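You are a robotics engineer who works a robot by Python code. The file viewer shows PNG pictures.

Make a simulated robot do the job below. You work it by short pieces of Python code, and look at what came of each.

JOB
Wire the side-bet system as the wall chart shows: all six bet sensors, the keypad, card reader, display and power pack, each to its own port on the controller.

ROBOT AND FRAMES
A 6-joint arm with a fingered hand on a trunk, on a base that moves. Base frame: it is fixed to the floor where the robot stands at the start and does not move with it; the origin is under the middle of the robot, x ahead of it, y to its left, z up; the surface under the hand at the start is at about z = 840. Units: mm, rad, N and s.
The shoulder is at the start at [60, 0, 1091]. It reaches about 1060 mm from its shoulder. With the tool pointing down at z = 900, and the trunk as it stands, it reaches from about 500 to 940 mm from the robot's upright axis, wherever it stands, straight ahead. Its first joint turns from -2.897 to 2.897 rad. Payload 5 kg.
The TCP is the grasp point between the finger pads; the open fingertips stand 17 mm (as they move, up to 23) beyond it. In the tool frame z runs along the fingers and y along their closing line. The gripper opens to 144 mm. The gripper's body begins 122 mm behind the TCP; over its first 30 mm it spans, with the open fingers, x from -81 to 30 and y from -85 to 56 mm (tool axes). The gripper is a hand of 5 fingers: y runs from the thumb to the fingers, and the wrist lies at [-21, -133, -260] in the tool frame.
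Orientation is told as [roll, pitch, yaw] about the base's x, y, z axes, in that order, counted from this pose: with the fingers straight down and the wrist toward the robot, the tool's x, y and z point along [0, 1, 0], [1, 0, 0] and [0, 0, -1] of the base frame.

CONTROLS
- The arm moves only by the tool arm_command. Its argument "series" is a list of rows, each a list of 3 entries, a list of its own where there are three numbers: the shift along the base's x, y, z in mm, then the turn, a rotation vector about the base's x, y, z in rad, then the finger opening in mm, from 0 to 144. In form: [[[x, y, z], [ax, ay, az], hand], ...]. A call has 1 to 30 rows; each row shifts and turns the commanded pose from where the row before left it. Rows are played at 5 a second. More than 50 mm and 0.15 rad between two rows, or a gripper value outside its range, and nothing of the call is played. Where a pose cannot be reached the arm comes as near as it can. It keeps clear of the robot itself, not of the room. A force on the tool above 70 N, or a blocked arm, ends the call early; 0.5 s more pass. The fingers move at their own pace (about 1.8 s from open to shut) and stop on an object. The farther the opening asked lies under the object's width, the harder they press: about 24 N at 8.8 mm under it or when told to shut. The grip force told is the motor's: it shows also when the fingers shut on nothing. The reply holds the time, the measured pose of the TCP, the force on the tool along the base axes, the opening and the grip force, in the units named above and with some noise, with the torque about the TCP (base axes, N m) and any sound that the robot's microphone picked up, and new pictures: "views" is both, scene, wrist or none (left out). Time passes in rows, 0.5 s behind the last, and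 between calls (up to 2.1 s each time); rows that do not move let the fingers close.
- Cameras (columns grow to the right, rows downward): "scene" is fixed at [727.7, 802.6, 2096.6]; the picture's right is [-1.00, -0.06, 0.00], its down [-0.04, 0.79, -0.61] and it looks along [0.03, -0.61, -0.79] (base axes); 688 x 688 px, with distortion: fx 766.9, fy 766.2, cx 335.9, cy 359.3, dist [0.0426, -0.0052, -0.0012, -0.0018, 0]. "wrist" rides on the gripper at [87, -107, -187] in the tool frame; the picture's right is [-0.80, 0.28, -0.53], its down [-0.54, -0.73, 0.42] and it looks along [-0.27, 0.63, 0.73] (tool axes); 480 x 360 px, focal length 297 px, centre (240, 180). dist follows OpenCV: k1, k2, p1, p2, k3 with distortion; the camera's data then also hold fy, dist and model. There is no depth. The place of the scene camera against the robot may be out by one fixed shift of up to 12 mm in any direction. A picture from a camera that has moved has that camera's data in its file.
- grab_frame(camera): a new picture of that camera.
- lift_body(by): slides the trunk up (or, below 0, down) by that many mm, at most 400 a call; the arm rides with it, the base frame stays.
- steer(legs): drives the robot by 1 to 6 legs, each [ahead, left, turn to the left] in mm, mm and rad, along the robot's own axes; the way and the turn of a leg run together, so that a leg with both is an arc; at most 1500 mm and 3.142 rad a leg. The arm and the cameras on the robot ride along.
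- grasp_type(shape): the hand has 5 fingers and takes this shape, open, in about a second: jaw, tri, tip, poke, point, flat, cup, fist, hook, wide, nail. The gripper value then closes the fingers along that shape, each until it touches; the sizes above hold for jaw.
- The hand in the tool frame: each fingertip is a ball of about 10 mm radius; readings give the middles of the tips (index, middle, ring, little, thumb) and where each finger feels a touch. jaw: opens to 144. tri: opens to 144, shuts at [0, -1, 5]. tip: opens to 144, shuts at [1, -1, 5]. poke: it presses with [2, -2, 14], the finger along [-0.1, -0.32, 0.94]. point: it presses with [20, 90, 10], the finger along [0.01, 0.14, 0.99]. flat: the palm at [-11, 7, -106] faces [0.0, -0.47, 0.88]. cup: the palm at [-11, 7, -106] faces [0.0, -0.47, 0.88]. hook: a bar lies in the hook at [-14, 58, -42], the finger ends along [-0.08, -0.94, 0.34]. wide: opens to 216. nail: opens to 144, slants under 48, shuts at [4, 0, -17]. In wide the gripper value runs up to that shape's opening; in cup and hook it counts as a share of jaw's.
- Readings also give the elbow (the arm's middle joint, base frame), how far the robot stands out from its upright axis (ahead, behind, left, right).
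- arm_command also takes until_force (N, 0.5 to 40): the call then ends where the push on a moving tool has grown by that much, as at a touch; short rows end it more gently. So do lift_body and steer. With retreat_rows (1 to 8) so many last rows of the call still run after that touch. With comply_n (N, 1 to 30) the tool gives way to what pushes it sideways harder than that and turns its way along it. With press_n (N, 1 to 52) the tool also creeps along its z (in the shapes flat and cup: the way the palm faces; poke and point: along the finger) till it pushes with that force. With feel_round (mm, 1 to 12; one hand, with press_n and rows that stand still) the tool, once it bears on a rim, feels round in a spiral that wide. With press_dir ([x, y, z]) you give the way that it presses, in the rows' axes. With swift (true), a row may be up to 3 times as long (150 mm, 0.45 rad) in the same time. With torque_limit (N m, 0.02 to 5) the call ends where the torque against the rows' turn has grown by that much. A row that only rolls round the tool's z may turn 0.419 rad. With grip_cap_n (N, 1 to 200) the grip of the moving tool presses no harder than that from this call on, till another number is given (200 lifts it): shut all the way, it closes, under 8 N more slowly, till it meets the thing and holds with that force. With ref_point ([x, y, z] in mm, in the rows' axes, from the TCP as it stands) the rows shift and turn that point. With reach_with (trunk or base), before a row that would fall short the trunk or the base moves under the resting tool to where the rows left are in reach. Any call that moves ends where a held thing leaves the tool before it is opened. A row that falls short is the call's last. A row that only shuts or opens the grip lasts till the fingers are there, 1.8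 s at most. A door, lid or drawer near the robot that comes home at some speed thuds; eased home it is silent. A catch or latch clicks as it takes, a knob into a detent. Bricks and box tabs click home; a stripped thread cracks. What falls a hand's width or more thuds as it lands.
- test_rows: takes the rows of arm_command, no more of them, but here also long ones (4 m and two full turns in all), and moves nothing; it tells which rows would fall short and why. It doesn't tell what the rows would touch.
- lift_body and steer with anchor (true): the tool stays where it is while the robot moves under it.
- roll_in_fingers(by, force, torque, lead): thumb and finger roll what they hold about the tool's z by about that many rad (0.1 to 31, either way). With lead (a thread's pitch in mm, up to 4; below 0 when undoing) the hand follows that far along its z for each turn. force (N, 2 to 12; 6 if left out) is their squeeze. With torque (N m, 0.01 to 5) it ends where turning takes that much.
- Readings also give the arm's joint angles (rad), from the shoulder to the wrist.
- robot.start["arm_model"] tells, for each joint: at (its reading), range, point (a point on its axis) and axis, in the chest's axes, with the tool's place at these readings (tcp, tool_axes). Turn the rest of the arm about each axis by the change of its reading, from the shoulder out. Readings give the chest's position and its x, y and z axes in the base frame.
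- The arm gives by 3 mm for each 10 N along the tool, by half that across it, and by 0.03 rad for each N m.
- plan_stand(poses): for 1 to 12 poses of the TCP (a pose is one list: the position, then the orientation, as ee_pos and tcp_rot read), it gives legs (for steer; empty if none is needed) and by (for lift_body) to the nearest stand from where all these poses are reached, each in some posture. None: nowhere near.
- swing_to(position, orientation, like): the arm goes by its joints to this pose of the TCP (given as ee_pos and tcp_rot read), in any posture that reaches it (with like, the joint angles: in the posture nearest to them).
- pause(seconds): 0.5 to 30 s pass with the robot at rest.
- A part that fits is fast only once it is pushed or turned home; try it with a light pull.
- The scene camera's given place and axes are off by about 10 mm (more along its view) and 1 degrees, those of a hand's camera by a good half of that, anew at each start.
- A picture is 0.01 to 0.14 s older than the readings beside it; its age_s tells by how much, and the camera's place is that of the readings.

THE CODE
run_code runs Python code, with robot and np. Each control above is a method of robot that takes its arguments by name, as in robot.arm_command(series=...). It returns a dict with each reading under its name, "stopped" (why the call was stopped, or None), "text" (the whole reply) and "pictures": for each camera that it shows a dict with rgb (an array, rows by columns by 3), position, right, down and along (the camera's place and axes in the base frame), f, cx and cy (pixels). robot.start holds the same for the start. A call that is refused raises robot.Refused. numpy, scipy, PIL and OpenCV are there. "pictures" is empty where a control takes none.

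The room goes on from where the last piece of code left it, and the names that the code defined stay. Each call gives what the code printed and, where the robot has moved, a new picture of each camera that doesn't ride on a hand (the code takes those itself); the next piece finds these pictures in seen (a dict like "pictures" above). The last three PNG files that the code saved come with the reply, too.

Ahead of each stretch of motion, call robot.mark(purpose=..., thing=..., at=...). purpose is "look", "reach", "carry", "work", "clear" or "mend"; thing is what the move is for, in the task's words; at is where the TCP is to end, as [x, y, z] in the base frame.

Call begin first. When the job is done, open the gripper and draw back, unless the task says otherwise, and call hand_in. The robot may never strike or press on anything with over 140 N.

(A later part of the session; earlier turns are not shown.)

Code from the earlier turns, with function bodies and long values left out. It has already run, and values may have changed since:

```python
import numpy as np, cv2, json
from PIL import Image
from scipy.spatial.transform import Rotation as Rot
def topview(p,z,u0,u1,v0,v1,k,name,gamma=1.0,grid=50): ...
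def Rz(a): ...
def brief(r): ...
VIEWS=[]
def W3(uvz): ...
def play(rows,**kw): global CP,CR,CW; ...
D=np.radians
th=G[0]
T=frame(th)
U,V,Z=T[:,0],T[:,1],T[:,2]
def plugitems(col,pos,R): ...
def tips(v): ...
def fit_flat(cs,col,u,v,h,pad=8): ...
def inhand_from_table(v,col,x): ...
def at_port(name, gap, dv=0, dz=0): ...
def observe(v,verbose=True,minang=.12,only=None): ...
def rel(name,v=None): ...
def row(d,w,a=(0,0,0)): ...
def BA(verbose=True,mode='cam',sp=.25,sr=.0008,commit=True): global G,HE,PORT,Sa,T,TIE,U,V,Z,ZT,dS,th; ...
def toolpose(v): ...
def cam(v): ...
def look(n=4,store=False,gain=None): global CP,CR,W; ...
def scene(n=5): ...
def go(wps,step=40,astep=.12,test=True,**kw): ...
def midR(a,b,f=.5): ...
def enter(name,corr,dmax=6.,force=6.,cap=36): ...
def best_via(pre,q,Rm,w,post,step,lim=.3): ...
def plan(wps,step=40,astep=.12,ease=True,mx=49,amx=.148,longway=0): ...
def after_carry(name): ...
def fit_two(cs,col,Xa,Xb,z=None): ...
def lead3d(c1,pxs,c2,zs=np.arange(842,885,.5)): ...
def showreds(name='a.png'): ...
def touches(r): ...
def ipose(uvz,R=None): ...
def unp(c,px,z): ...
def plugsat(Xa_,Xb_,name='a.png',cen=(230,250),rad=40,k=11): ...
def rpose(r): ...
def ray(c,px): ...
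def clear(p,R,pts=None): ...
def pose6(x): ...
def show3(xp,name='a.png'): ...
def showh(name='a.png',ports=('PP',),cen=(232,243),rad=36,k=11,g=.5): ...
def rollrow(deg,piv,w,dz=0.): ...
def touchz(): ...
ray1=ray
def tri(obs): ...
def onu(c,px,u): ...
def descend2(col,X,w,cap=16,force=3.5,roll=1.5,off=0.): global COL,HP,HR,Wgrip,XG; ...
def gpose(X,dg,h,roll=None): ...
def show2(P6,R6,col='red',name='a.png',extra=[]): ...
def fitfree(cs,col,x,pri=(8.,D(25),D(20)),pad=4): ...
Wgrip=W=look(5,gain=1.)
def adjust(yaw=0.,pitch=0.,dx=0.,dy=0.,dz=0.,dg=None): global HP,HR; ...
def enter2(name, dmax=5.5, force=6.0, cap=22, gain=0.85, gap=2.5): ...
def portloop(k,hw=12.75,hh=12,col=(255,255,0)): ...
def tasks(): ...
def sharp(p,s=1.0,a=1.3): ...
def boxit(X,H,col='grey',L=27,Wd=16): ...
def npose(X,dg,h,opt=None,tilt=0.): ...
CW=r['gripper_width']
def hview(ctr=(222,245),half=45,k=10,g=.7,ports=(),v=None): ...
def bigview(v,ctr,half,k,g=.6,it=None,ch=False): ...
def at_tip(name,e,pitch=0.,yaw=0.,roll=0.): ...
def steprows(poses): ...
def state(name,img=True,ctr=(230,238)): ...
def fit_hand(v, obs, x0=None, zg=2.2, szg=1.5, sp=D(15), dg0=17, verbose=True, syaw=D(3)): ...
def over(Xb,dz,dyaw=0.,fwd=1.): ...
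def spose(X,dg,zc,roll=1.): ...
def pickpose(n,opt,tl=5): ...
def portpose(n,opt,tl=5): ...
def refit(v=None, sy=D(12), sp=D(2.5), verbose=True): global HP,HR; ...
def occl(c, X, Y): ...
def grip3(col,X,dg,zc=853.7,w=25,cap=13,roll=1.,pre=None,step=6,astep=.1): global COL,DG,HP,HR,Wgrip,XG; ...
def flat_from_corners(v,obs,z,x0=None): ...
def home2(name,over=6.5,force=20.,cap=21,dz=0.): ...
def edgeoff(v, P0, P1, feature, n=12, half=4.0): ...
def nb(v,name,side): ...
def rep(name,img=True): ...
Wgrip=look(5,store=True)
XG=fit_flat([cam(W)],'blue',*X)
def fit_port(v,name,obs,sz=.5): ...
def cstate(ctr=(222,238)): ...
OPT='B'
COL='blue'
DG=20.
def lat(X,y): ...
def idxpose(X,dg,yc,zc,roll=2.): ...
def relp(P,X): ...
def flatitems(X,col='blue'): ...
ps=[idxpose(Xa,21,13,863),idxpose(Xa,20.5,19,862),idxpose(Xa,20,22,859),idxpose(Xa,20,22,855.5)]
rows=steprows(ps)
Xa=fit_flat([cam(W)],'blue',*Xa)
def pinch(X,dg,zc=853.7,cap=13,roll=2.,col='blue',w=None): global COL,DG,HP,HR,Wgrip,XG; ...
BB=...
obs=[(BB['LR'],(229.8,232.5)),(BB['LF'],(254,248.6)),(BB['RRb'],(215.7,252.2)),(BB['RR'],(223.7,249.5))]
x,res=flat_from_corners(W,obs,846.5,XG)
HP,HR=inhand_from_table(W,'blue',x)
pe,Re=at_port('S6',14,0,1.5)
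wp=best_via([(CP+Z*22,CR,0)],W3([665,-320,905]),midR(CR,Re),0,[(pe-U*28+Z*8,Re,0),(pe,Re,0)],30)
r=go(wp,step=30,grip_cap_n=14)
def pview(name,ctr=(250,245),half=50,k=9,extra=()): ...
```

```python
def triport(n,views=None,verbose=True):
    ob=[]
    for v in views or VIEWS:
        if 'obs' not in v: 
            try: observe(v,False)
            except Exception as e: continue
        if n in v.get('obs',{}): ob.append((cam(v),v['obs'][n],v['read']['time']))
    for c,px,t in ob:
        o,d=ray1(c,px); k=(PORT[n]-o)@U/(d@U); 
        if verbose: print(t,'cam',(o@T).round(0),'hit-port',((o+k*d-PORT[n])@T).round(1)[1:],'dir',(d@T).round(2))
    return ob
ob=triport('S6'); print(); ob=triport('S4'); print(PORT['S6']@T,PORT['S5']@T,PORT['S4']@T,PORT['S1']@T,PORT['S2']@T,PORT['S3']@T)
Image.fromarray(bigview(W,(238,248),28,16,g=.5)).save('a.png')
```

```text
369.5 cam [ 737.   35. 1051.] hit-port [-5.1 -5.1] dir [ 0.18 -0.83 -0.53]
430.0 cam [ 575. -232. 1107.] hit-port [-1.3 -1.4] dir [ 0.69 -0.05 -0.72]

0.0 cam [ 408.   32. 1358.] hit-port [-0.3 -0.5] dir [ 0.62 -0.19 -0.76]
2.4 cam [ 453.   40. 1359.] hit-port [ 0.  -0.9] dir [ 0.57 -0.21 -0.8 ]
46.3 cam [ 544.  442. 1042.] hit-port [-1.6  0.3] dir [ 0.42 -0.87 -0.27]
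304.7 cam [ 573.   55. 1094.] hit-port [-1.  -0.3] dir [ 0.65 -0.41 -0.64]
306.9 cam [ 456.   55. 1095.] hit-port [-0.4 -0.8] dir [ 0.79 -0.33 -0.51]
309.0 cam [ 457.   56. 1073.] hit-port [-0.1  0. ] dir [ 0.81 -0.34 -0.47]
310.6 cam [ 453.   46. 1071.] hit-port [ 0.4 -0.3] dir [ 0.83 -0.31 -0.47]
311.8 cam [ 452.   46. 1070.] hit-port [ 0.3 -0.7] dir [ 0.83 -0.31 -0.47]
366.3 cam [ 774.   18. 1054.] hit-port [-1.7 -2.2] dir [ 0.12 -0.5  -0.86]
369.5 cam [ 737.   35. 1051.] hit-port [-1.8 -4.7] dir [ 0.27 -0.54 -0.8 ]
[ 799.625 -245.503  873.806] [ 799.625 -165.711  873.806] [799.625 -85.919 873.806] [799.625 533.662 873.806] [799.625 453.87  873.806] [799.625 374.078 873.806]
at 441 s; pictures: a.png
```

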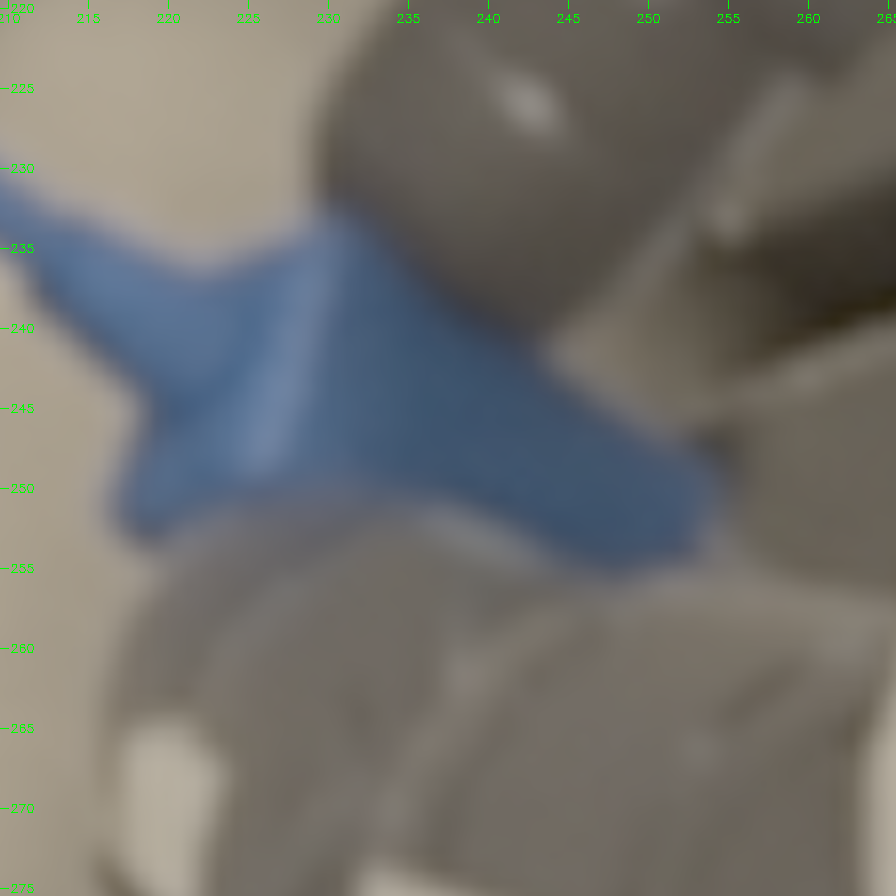

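```python
PORT['S6']=PORT['S6']-V*.6-Z*.3
adjust(dx=.4,dy=-.2)
r=play(steprows([at_tip('S6',[-9,0,.8]),at_tip('S6',[-4,0,0])]),grip_cap_n=14); brief(r)
look(2,gain=1.); look(3); e=rel('S6',W); observe(W)
robot.mark(purpose='work',thing='push the blue plug into the seat 6 sensor',at=at_port('S6',-12)[0].tolist())
r,e=enter('S6',(-.8*e[1],-.8*e[2]),dmax=5.5,force=6.,cap=15); print(W['read']['fingertips'][0::4]); pview('S6',(245,245),40,11)
```

```text
t 441.6 uvz [ 765.5 -244.8  885.3] rot [-0.105, -0.038, 1.172] F(uvz) [-0.7 -0.5  0. ] w 18.8 g 14.3 stop None
tip-port uvz [-2.97  1.48 -0.14] roll,pitch,yaw [ 0.19 -0.19 -0.07]
E [-0.1 -0.2  2.5] 0.05 | F [-0.2 -0.8  2.5] 0.03 | U2 [-0.2 -0.6  2.5] 0.07 | TV [-0.3 -0.6  2.5] 0.04 | KP [ 0.  -0.8  2.5] 0.05 | CR [ 0.1 -0.8  2.5] 0.12 X
t 442.8 uvz [ 771.9 -245.3  884.9] rot [-0.103, -0.038, 1.172] F(uvz) [-3.1 -0.3  1.7] w 16.2 g 14.9 stop None
depth [4.4 0.9 0.3] []
[[1.8, 15.7, 4.3], [0.6, -15.2, 2.0]]
at 443 s; pictures: scene, a.png
```

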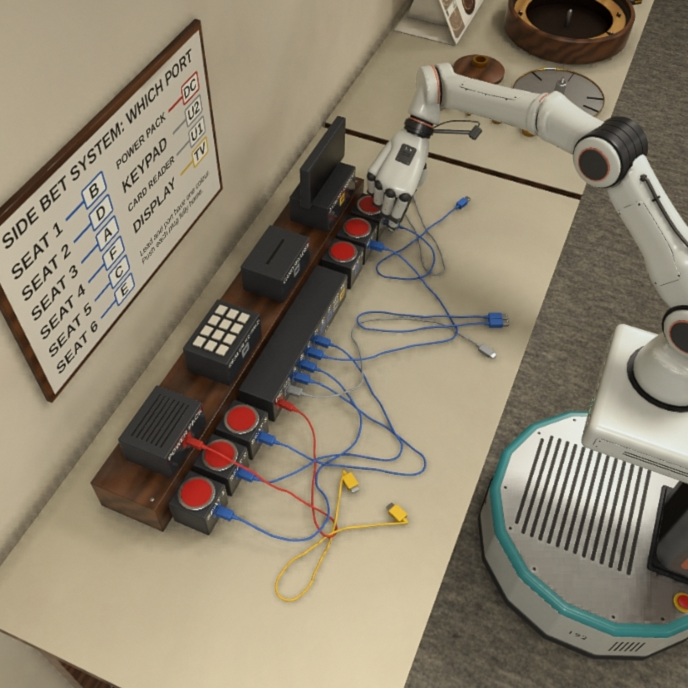

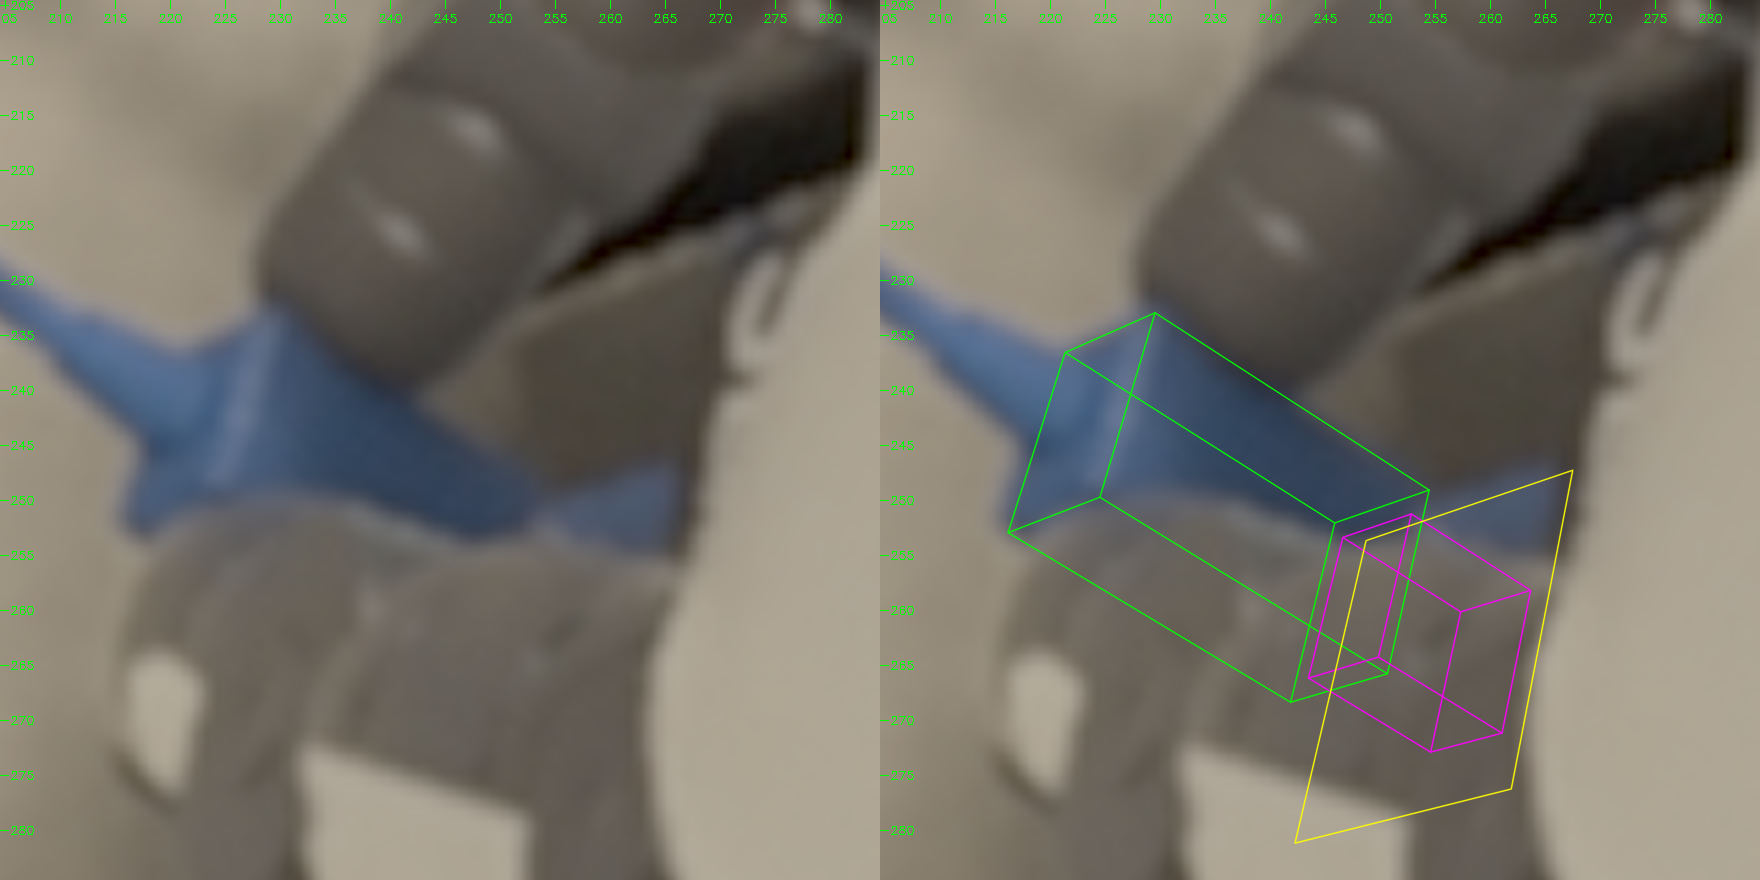

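```python
print(clear(*at_port('S6',-13)))
r,e=home2('S6'); pview('S6',(245,245),40,11)
```

```text
(np.float64(5.9), 'low', 0)
t 444.5 uvz [ 782.1 -246.8  886.4] rot [-0.098, -0.042, 1.173] F(uvz) [-16.9   1.7   3.7] w 16.2 g 21.9 stop None
depth [14.4  0.5  0.8] ['heard: snap'] [[1.8, 15.7, 4.3], [1.9, -14.8, 3.0]]
at 444 s; pictures: scene, a.png
```

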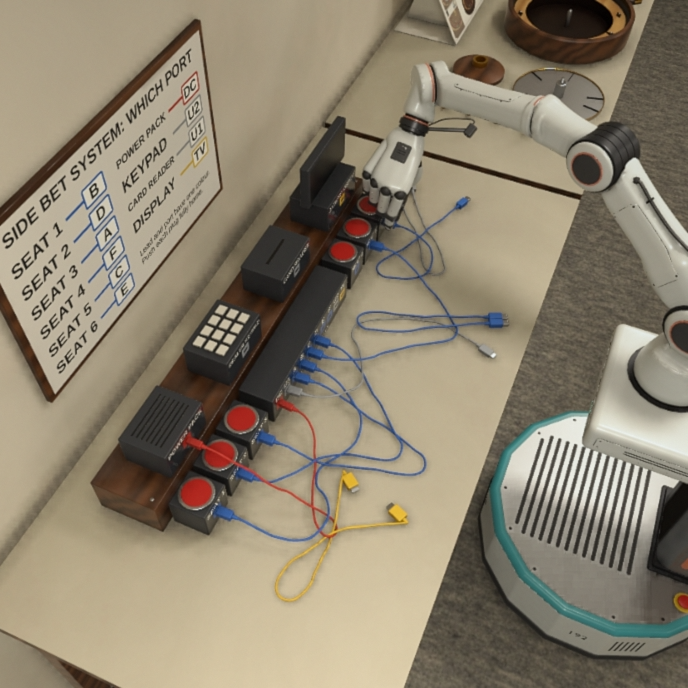

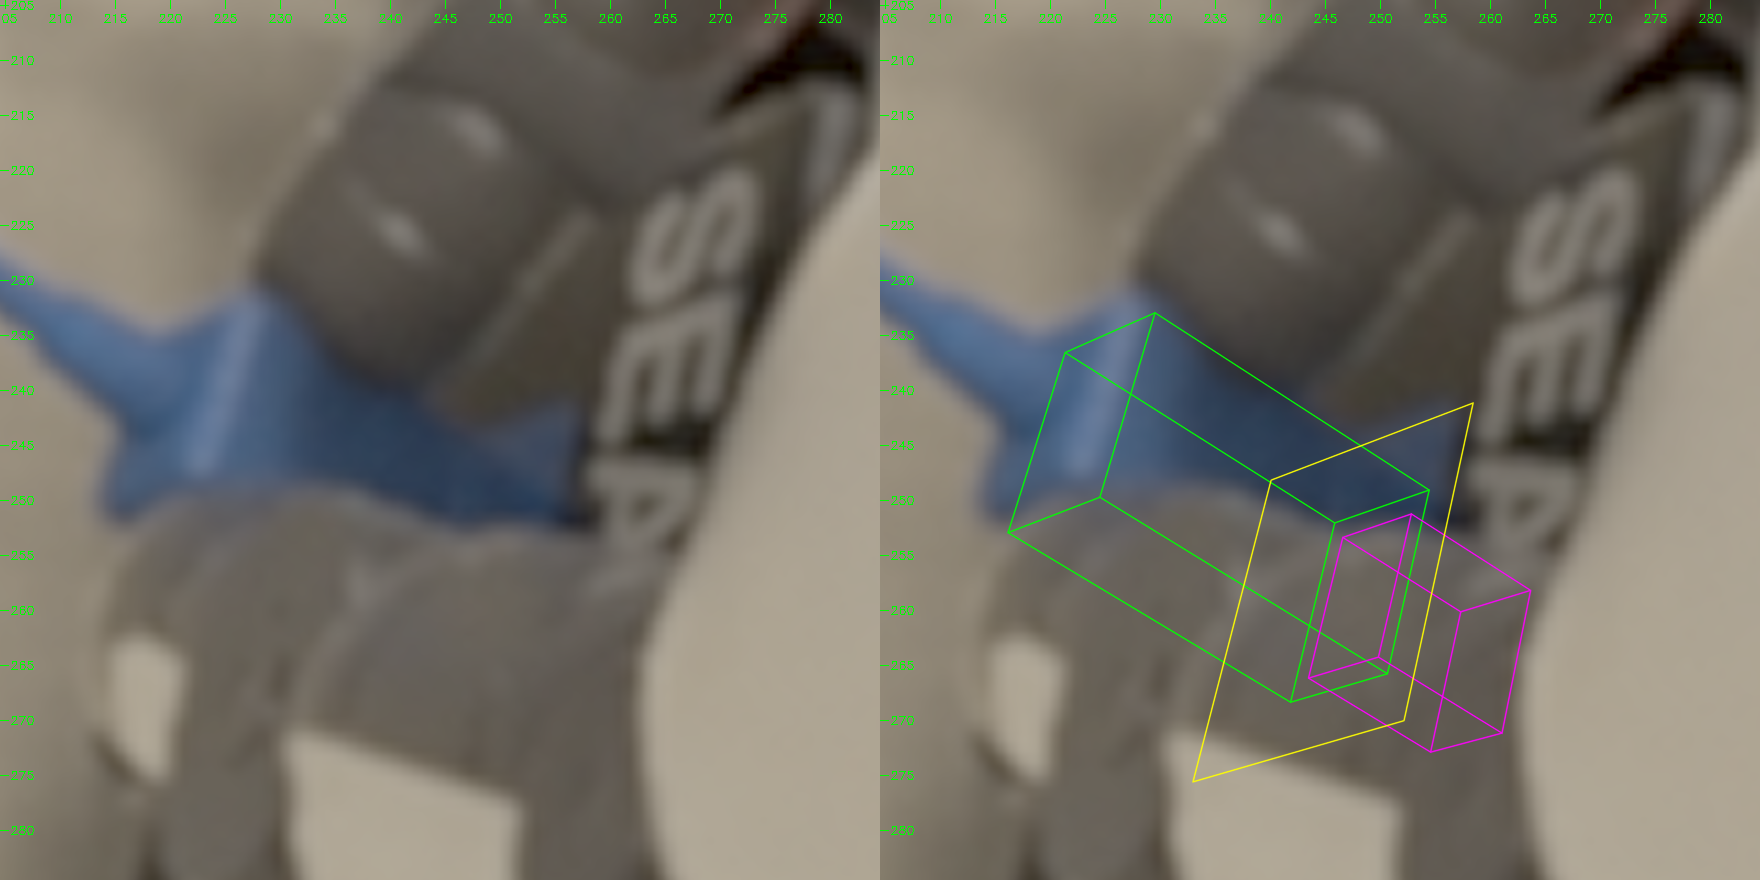

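```python
SC=scene(6); Xb=fit_flat([SC],'blue',655,-420,D(-118)); print(Xb[:2].round(1),np.degrees(Xb[2]).round(1))
topview(SC,846,580,880,-480,-100,3.,'b.png',grid=50)
robot.mark(purpose='clear',thing='blue plug in the seat 6 sensor',at=(CP-U*30+Z*30).tolist())
r=play([row([-3.5,0,0],0),row([0,0,0],24)],grip_cap_n=14); brief(r)
look(2,gain=1.)
pg,Rg=spose(Xb,17.5,872,2.)
robot.mark(purpose='reach',thing='other end of the seat 6 lead',at=spose(Xb,17.5,853.7,2.)[0].tolist())
wp=best_via([(CP-U*8+Z*16,CR,24),(CP-U*35+Z*32,CR,24)],W3([680,-330,915]),midR(CR,Rg),24,[(pg+Z*14,Rg,24),(pg,Rg,24)],35)
r=go(wp,step=35,astep=.13)
look(2,gain=1.); look(5,store=True); Xb=fit_flat([cam(W)],'blue',*Xb); print(Xb[:2].round(1),np.degrees(Xb[2]).round(1),relp(tips(W),Xb).tolist())
Image.fromarray(np.hstack([bigview(W,(225,250),50,9,g=.6),bigview(W,(225,250),50,9,g=.6,it=flatitems(Xb))])).save('a.png')
```

```text
[ 659.5 -418.9] -110.5
t 446.0 uvz [ 783.7 -247.1  883.9] rot [-0.106, -0.038, 1.172] F(uvz) [-0.2  0.  -0.4] w 23.9 g 0.1 stop None
via (0, 0, 0) jump 0.27 end q [ 0.52  0.21  0.    1.97 -0.01  0.31 -0.34]
t 450.7 uvz [ 668.  -401.   877.8] rot [-0.108, -0.036, -0.707] F(uvz) [ 0.9 -0.2  0.9] w 26.6 g 0.0 stop None
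[ 658.7 -421.9] -109.4 [[-23.1, 23.8, 874.5], [-22.1, -21.2, 873.1]]
at 451 s; pictures: scene, b.png, a.png
```

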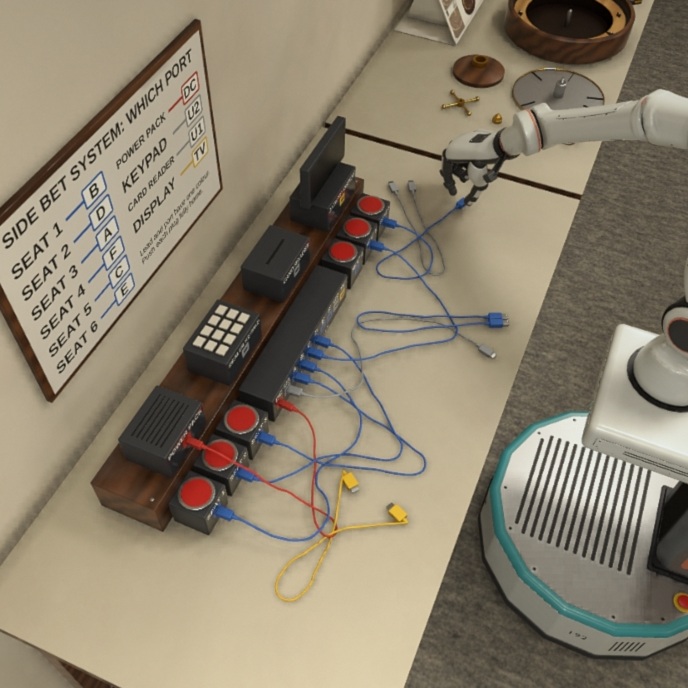

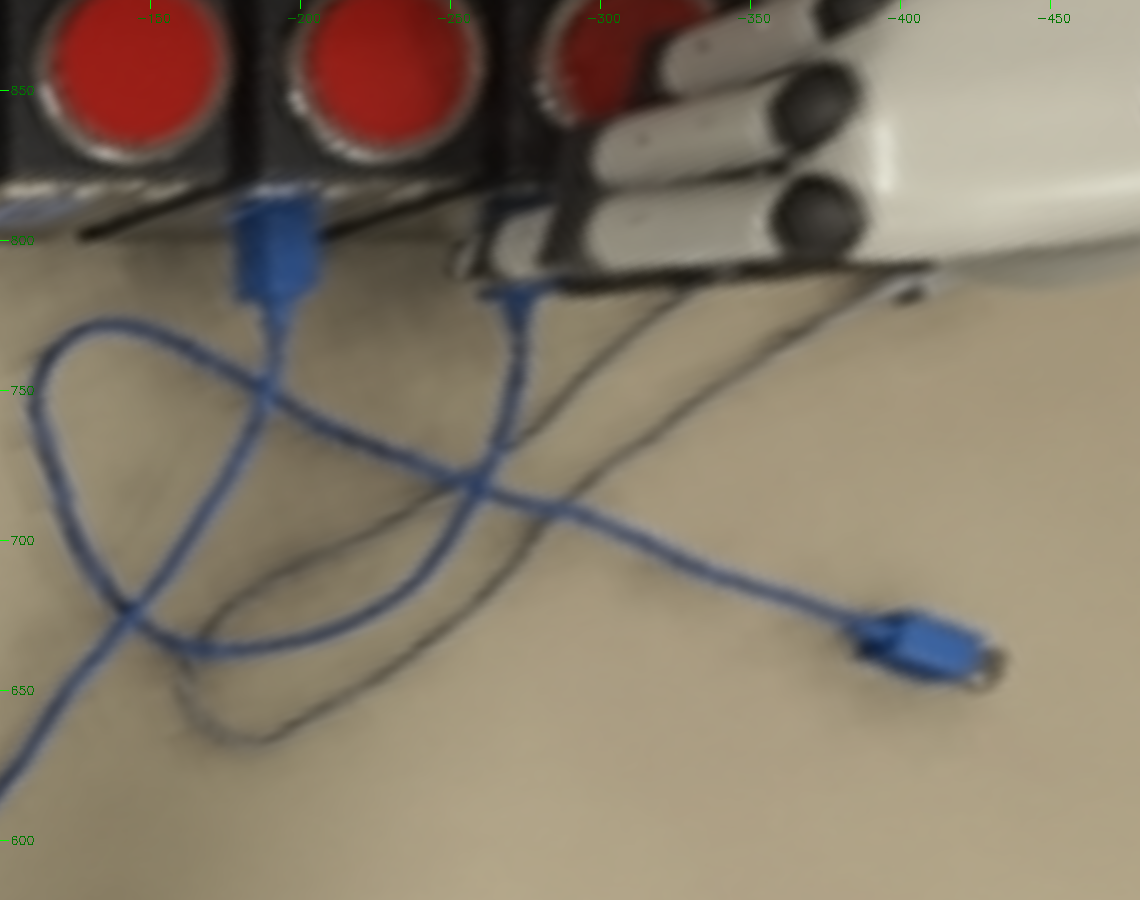

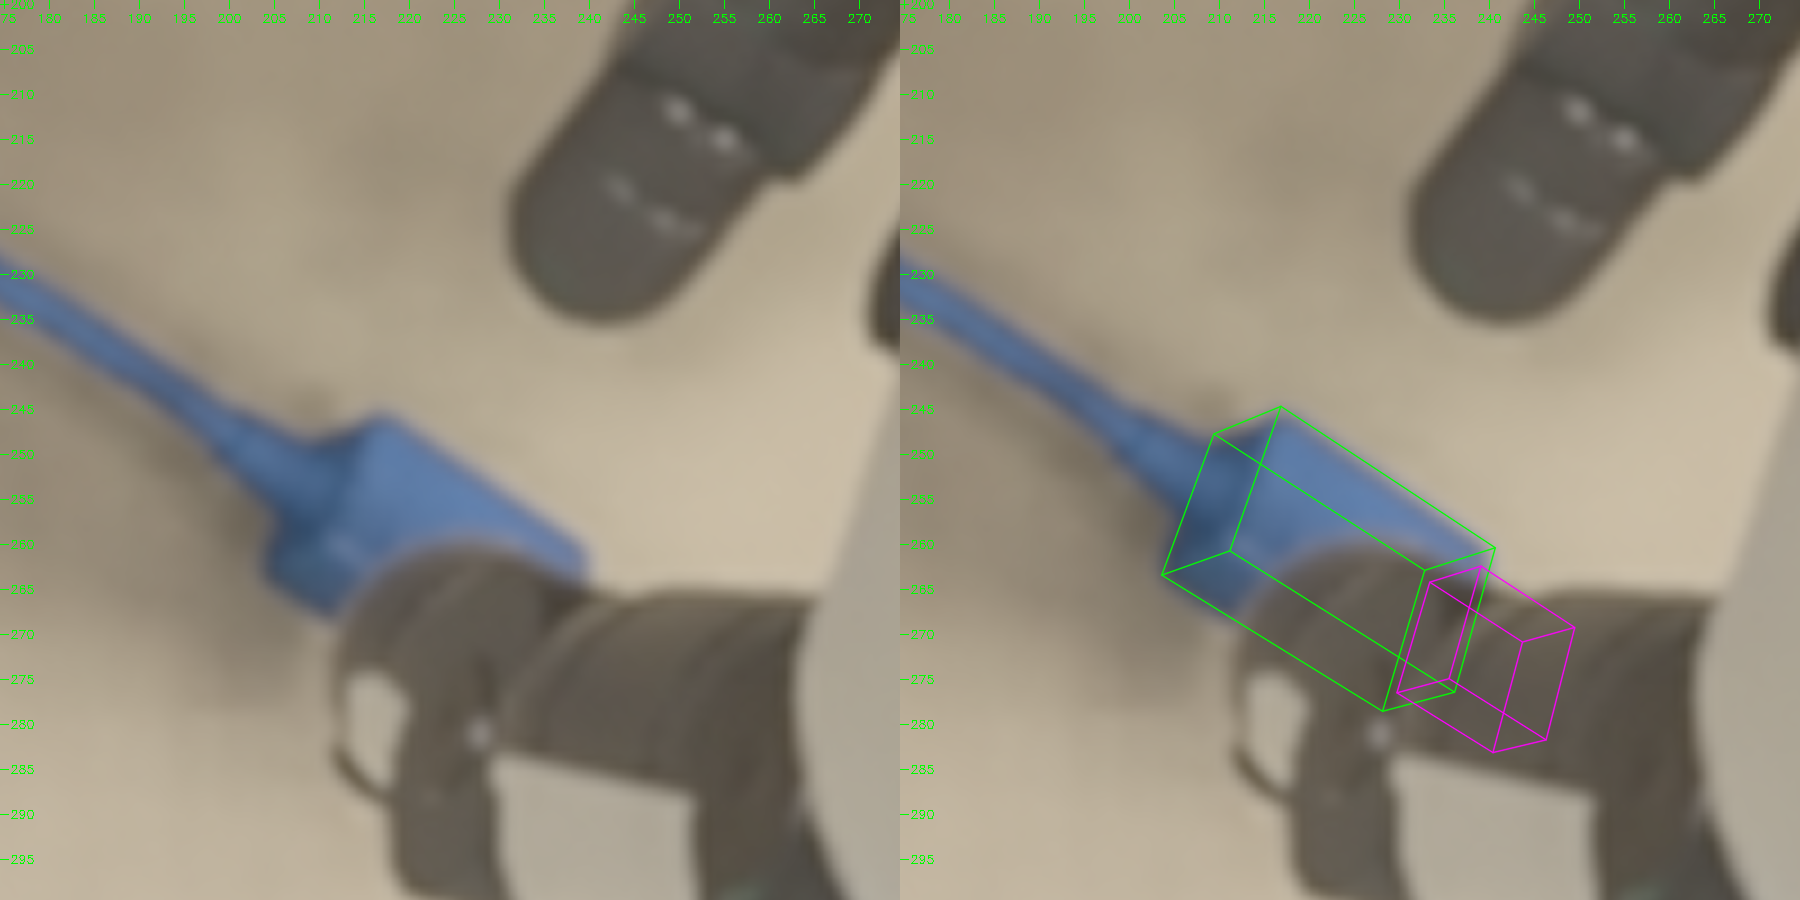

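```python
pg,Rg=spose(Xb,17.5,856.2,2.)
rows,_=plan([(pg,Rg,24)],7,.1,ease=False); r=play(rows,until_force=4); brief(r)
look(2,gain=1.); Xb=fit_flat([cam(W)],'blue',*Xb); print(relp(tips(W),Xb).tolist())
r=pinch(Xb,17.5)
```

```text
t 452.0 uvz [ 664.9 -406.7  860.6] rot [-0.106, -0.033, -0.689] F(uvz) [-1.2 -0.1  0.9] w 26.6 g 0.2 stop None
[[-17.6, 23.5, 856.7], [-15.4, -21.5, 855.5]]
t 453.7 uvz [ 665.  -404.1  858.2] rot [-0.102, -0.039, -0.696] F(uvz) [ 0.5 -0.1 -0.2] w 10.7 g 12.9 stop None
before [ 657.1 -421.7] -109.9 after [ 659.5 -421.5] -107.9 HP [-16.    0.3  13.6] yaw in hand 1.6
[[-17.4, 15.2, 853.2], [-17.7, -17.3, 853.9]] [array([ 672.4, -408.2,  852.7]), array([ 656.6, -402.9,  854.3])] [[1.1, 15.2, 5.7], [0.3, -17.2, 3.9]]
at 454 s; pictures: scene, a.png
```

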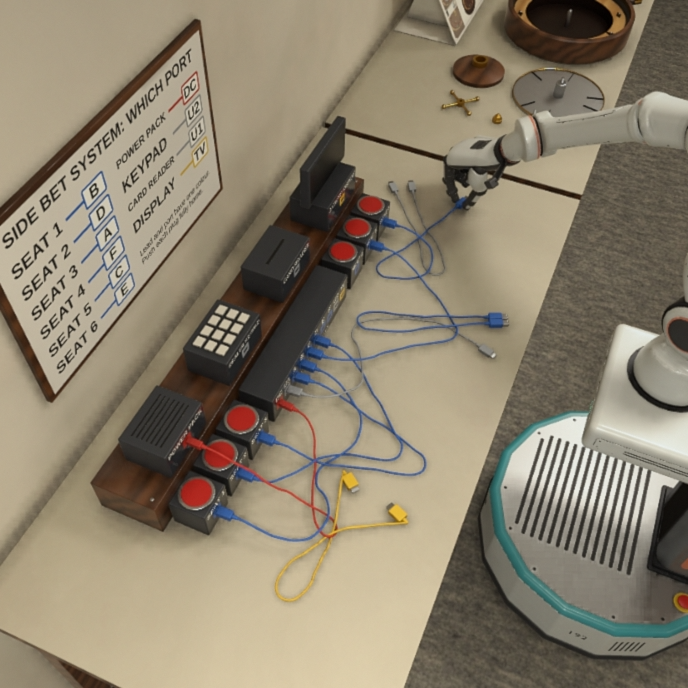

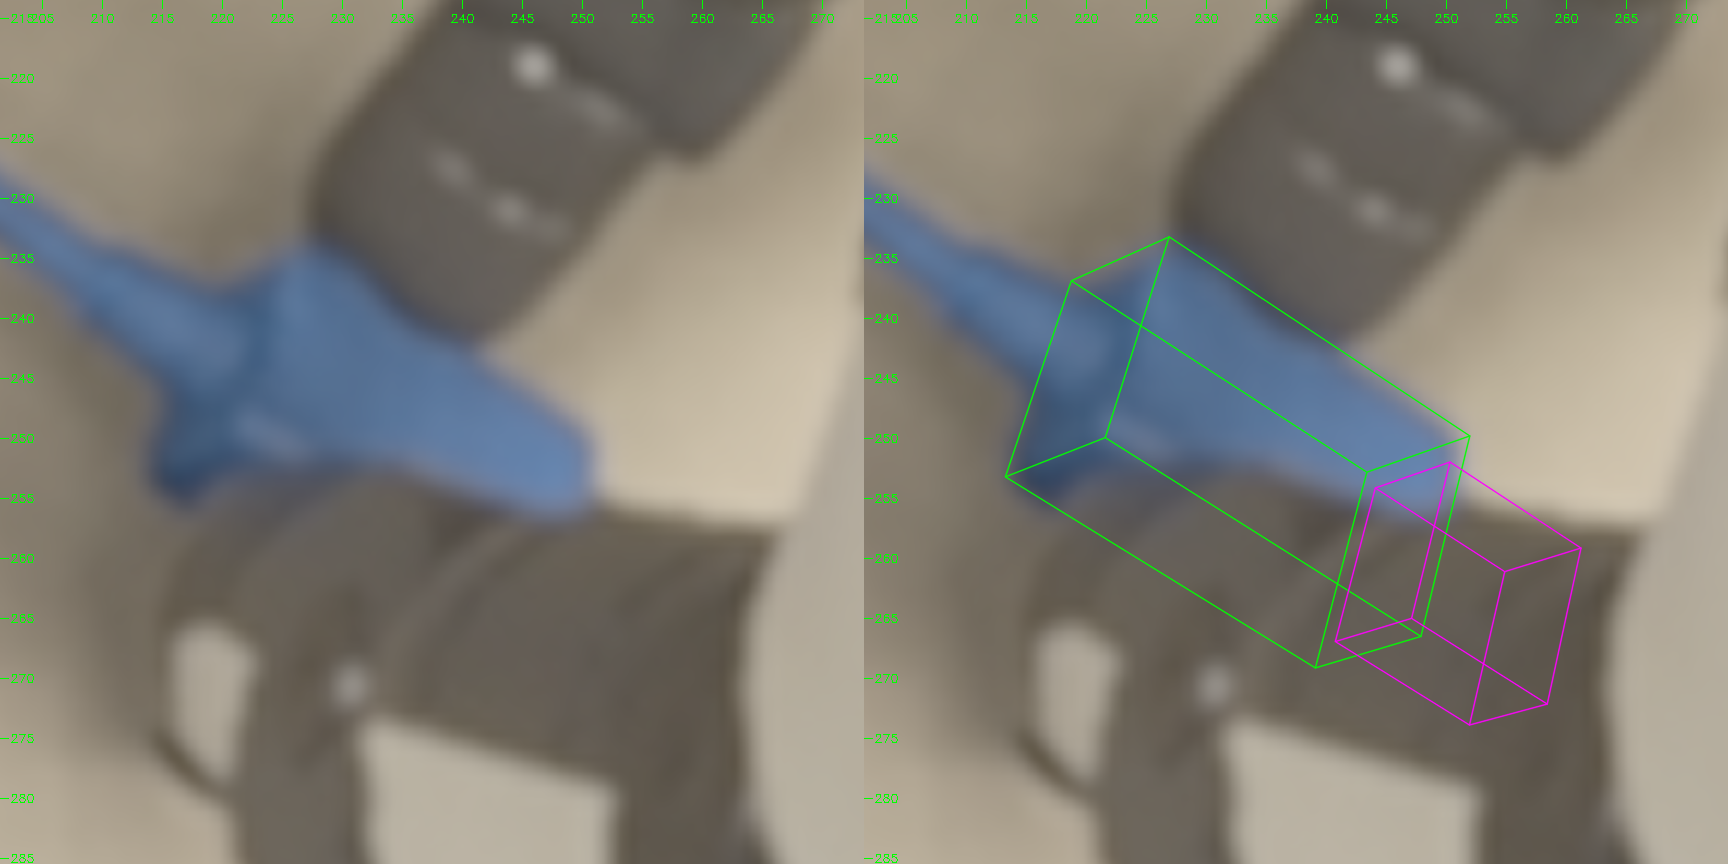

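```python
adjust(dx=.2,dy=-.3)
pe,Re=at_tip('E',[-13,-5,2],yaw=2.5)
robot.mark(purpose='carry',thing='seat 6 lead to port E',at=at_port('E',-12)[0].tolist())
wp=best_via([(CP+Z*24,CR,0)],W3([640,-250,905]),midR(CR,Re,.55),0,[(W3([655,-50,908]),Re,0),(pe-U*32-V*14+Z*10,Re,0),(pe,Re,0)],34)
r=go(wp,step=34,grip_cap_n=14)
look(2,gain=1.); look(5,store=True); observe(W); rel('E',W); print(W['read']['fingertips'][0::4],(tips(W)@T).round(1).tolist()); pview('E',(240,235),50,9,extra=plugitems('blue',PORT['D'],Rz(th))[:1])
```

```text
via (0, 0, 0) jump 0.25 end q [-0.09  0.62  0.    1.34  0.37  1.35 -2.22]
t 459.8 uvz [756.8  87.3 887.6] rot [-0.103, -0.036, 1.227] F(uvz) [-0.5 -0.2  0. ] w 8.9 g 13.7 stop None
b2 [ 0.8 -0.6 26.5] 0.06 | b1 [ 0.3 -1.1 25.1] 0.05
tip-port uvz [-13.11  -6.47   2.56] roll,pitch,yaw [-0.23 -0.08  2.33]
[[1.7, 13.2, 6.2], [0.5, -16.3, 5.3]] [[755.3, 100.4, 882.1], [756.7, 70.9, 882.1]]
at 461 s; pictures: scene, a.png
```

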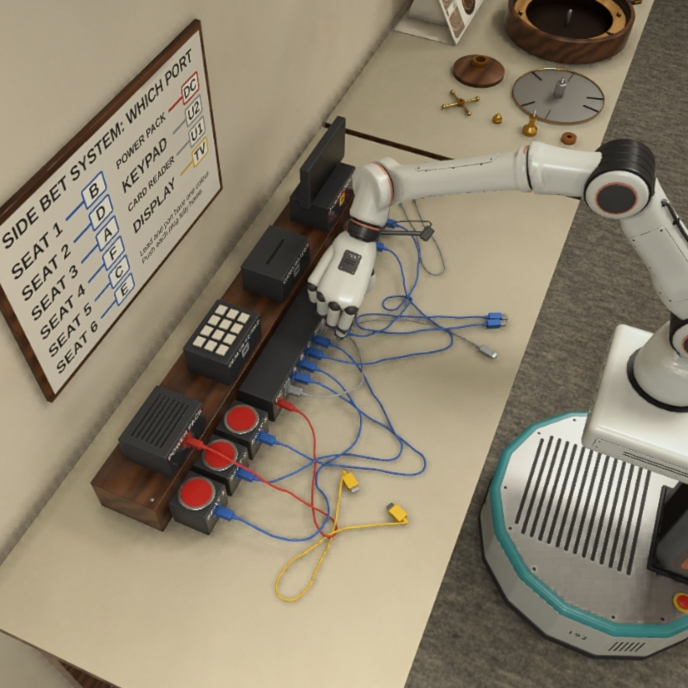

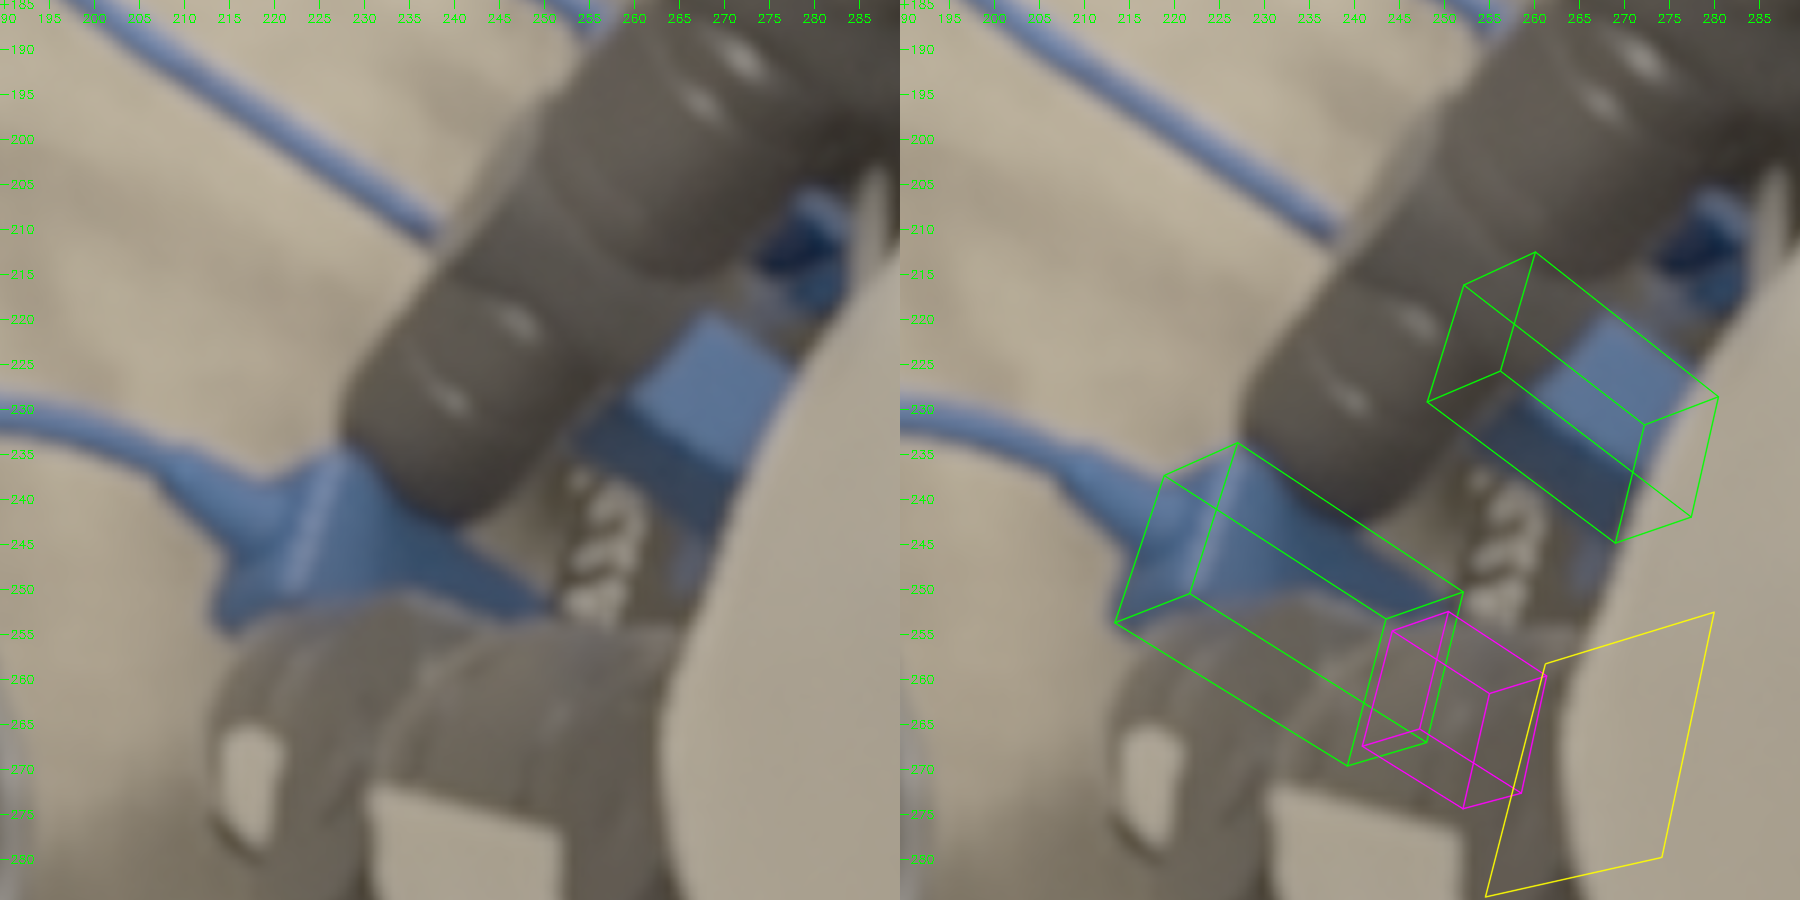

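```python
p,R=toolpose(W); it=plugitems(COL,p+R@HP,R@HR)
Image.fromarray(np.vstack([np.hstack([bigview(Wgrip,(235,245),26,14,g=.5),bigview(W,(235,245),26,14,g=.5)]),np.hstack([bigview(W,(235,245),26,14,ch=True),bigview(W,(235,245),26,14,g=.5,it=it)])])).save('a.png')
SC=scene(6); topview(SC,846,500,860,-320,200,2.6,'b.png',grid=50);
```

```text
at 463 s; pictures: a.png, b.png
```

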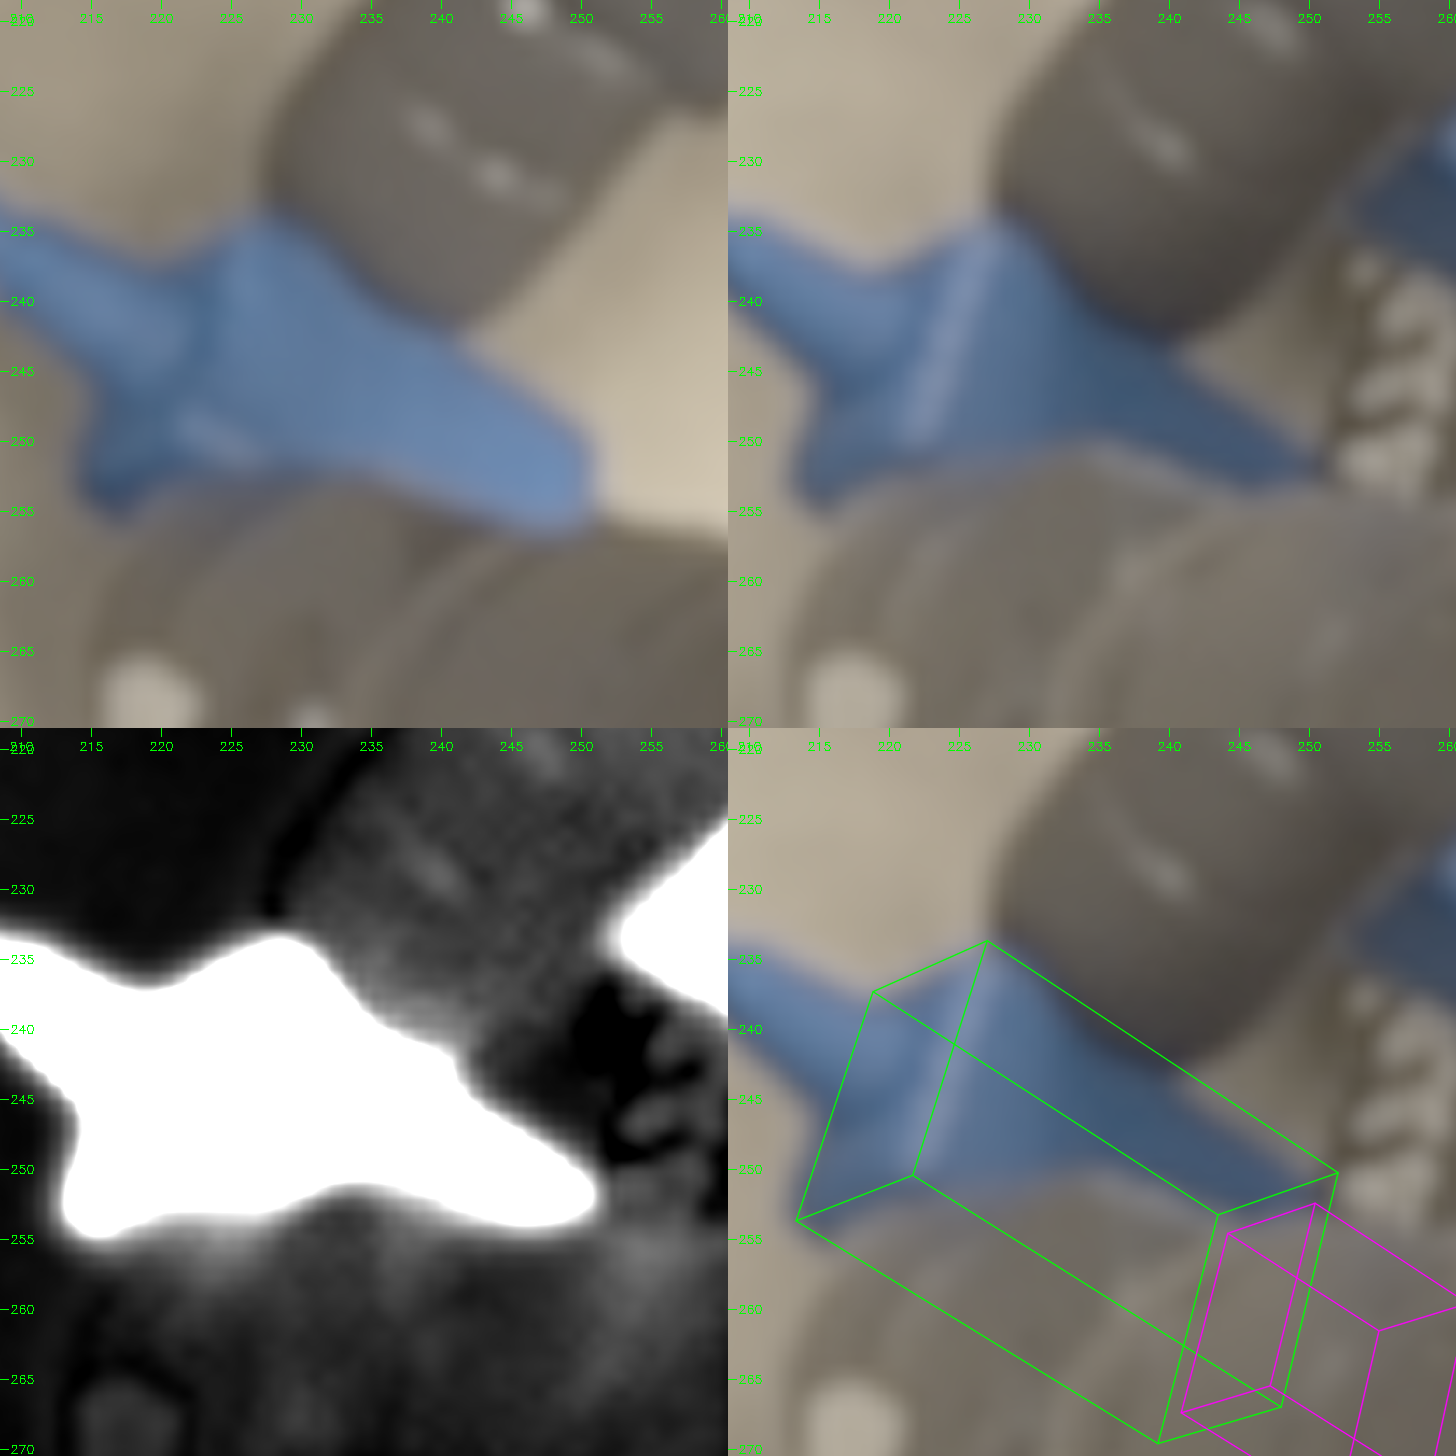

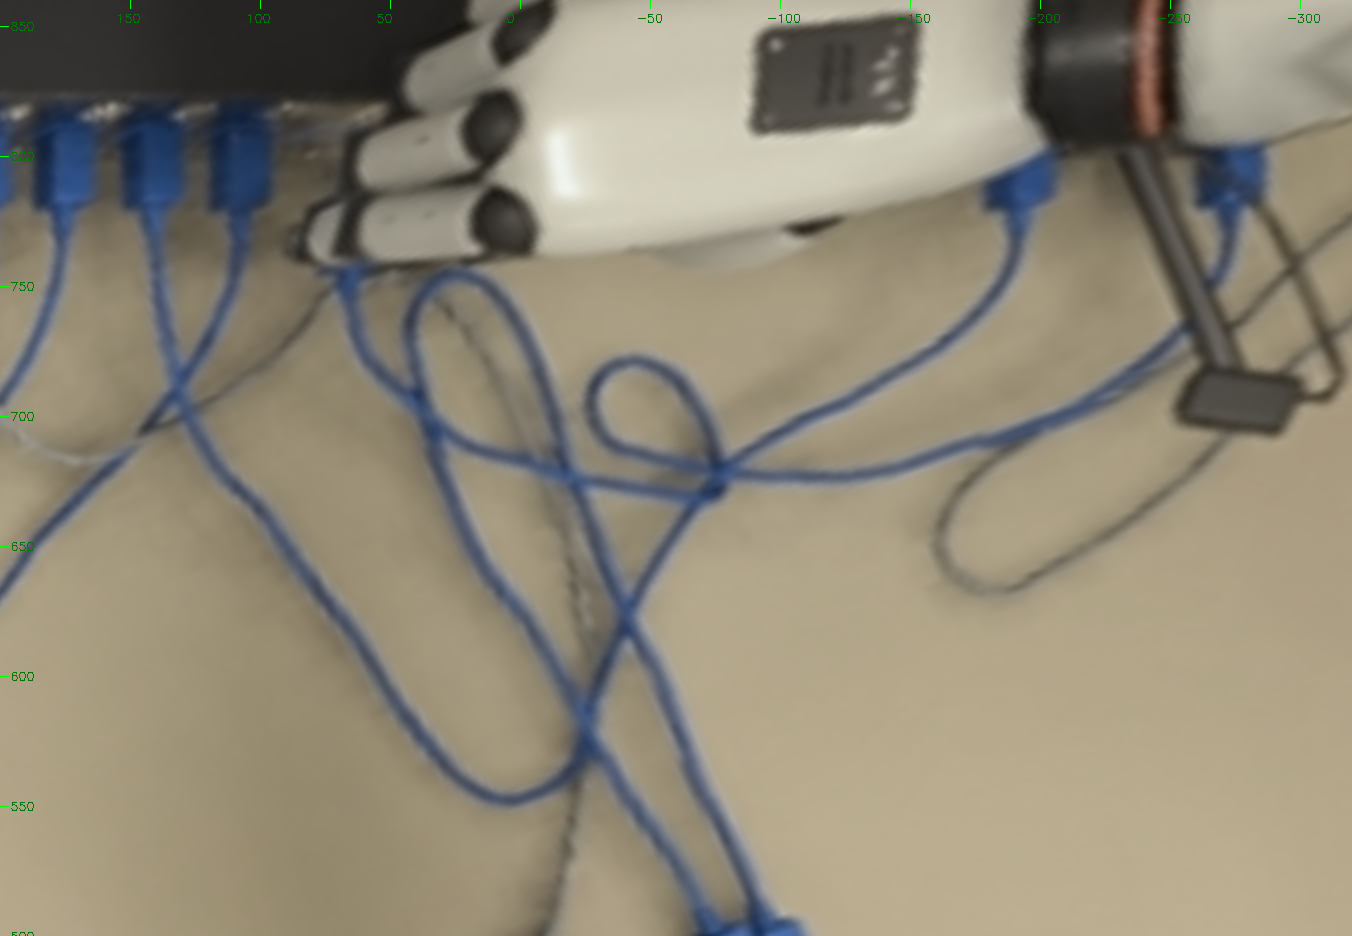

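```python
adjust(yaw=-2.7,dg=17.5,dx=-.3)
r=play(steprows([at_tip('E',[-8,-3,1],yaw=3),at_tip('E',[-3,-1.5,0],yaw=3)]),grip_cap_n=14,until_force=4); brief(r)
look(2,gain=1.); look(4); e=rel('E',W); print(W['read']['fingertips'][0::4],(tips(W)@T).round(1).tolist(),touchz()); pview('E',(240,240),36,12,extra=plugitems('blue',PORT['D'],Rz(th))[:1])
```

```text
t 466.1 uvz [766.2  91.6 884.1] rot [-0.097, -0.042, 1.285] F(uvz) [-0.4 -0.8  0.5] w 9.0 g 14.2 stop None
tip-port uvz [-4.41 -1.89 -1.88] roll,pitch,yaw [0.16 0.3  2.9 ]
[[2.4, 15.3, 5.4], [1.3, -16.9, 4.4]] [[762.7, 106.6, 878.7], [765.9, 74.5, 878.5]] [array([764.4, 100.1, 877.8]), array([766. ,  82.9, 878.4])]
at 467 s; pictures: scene, a.png
```

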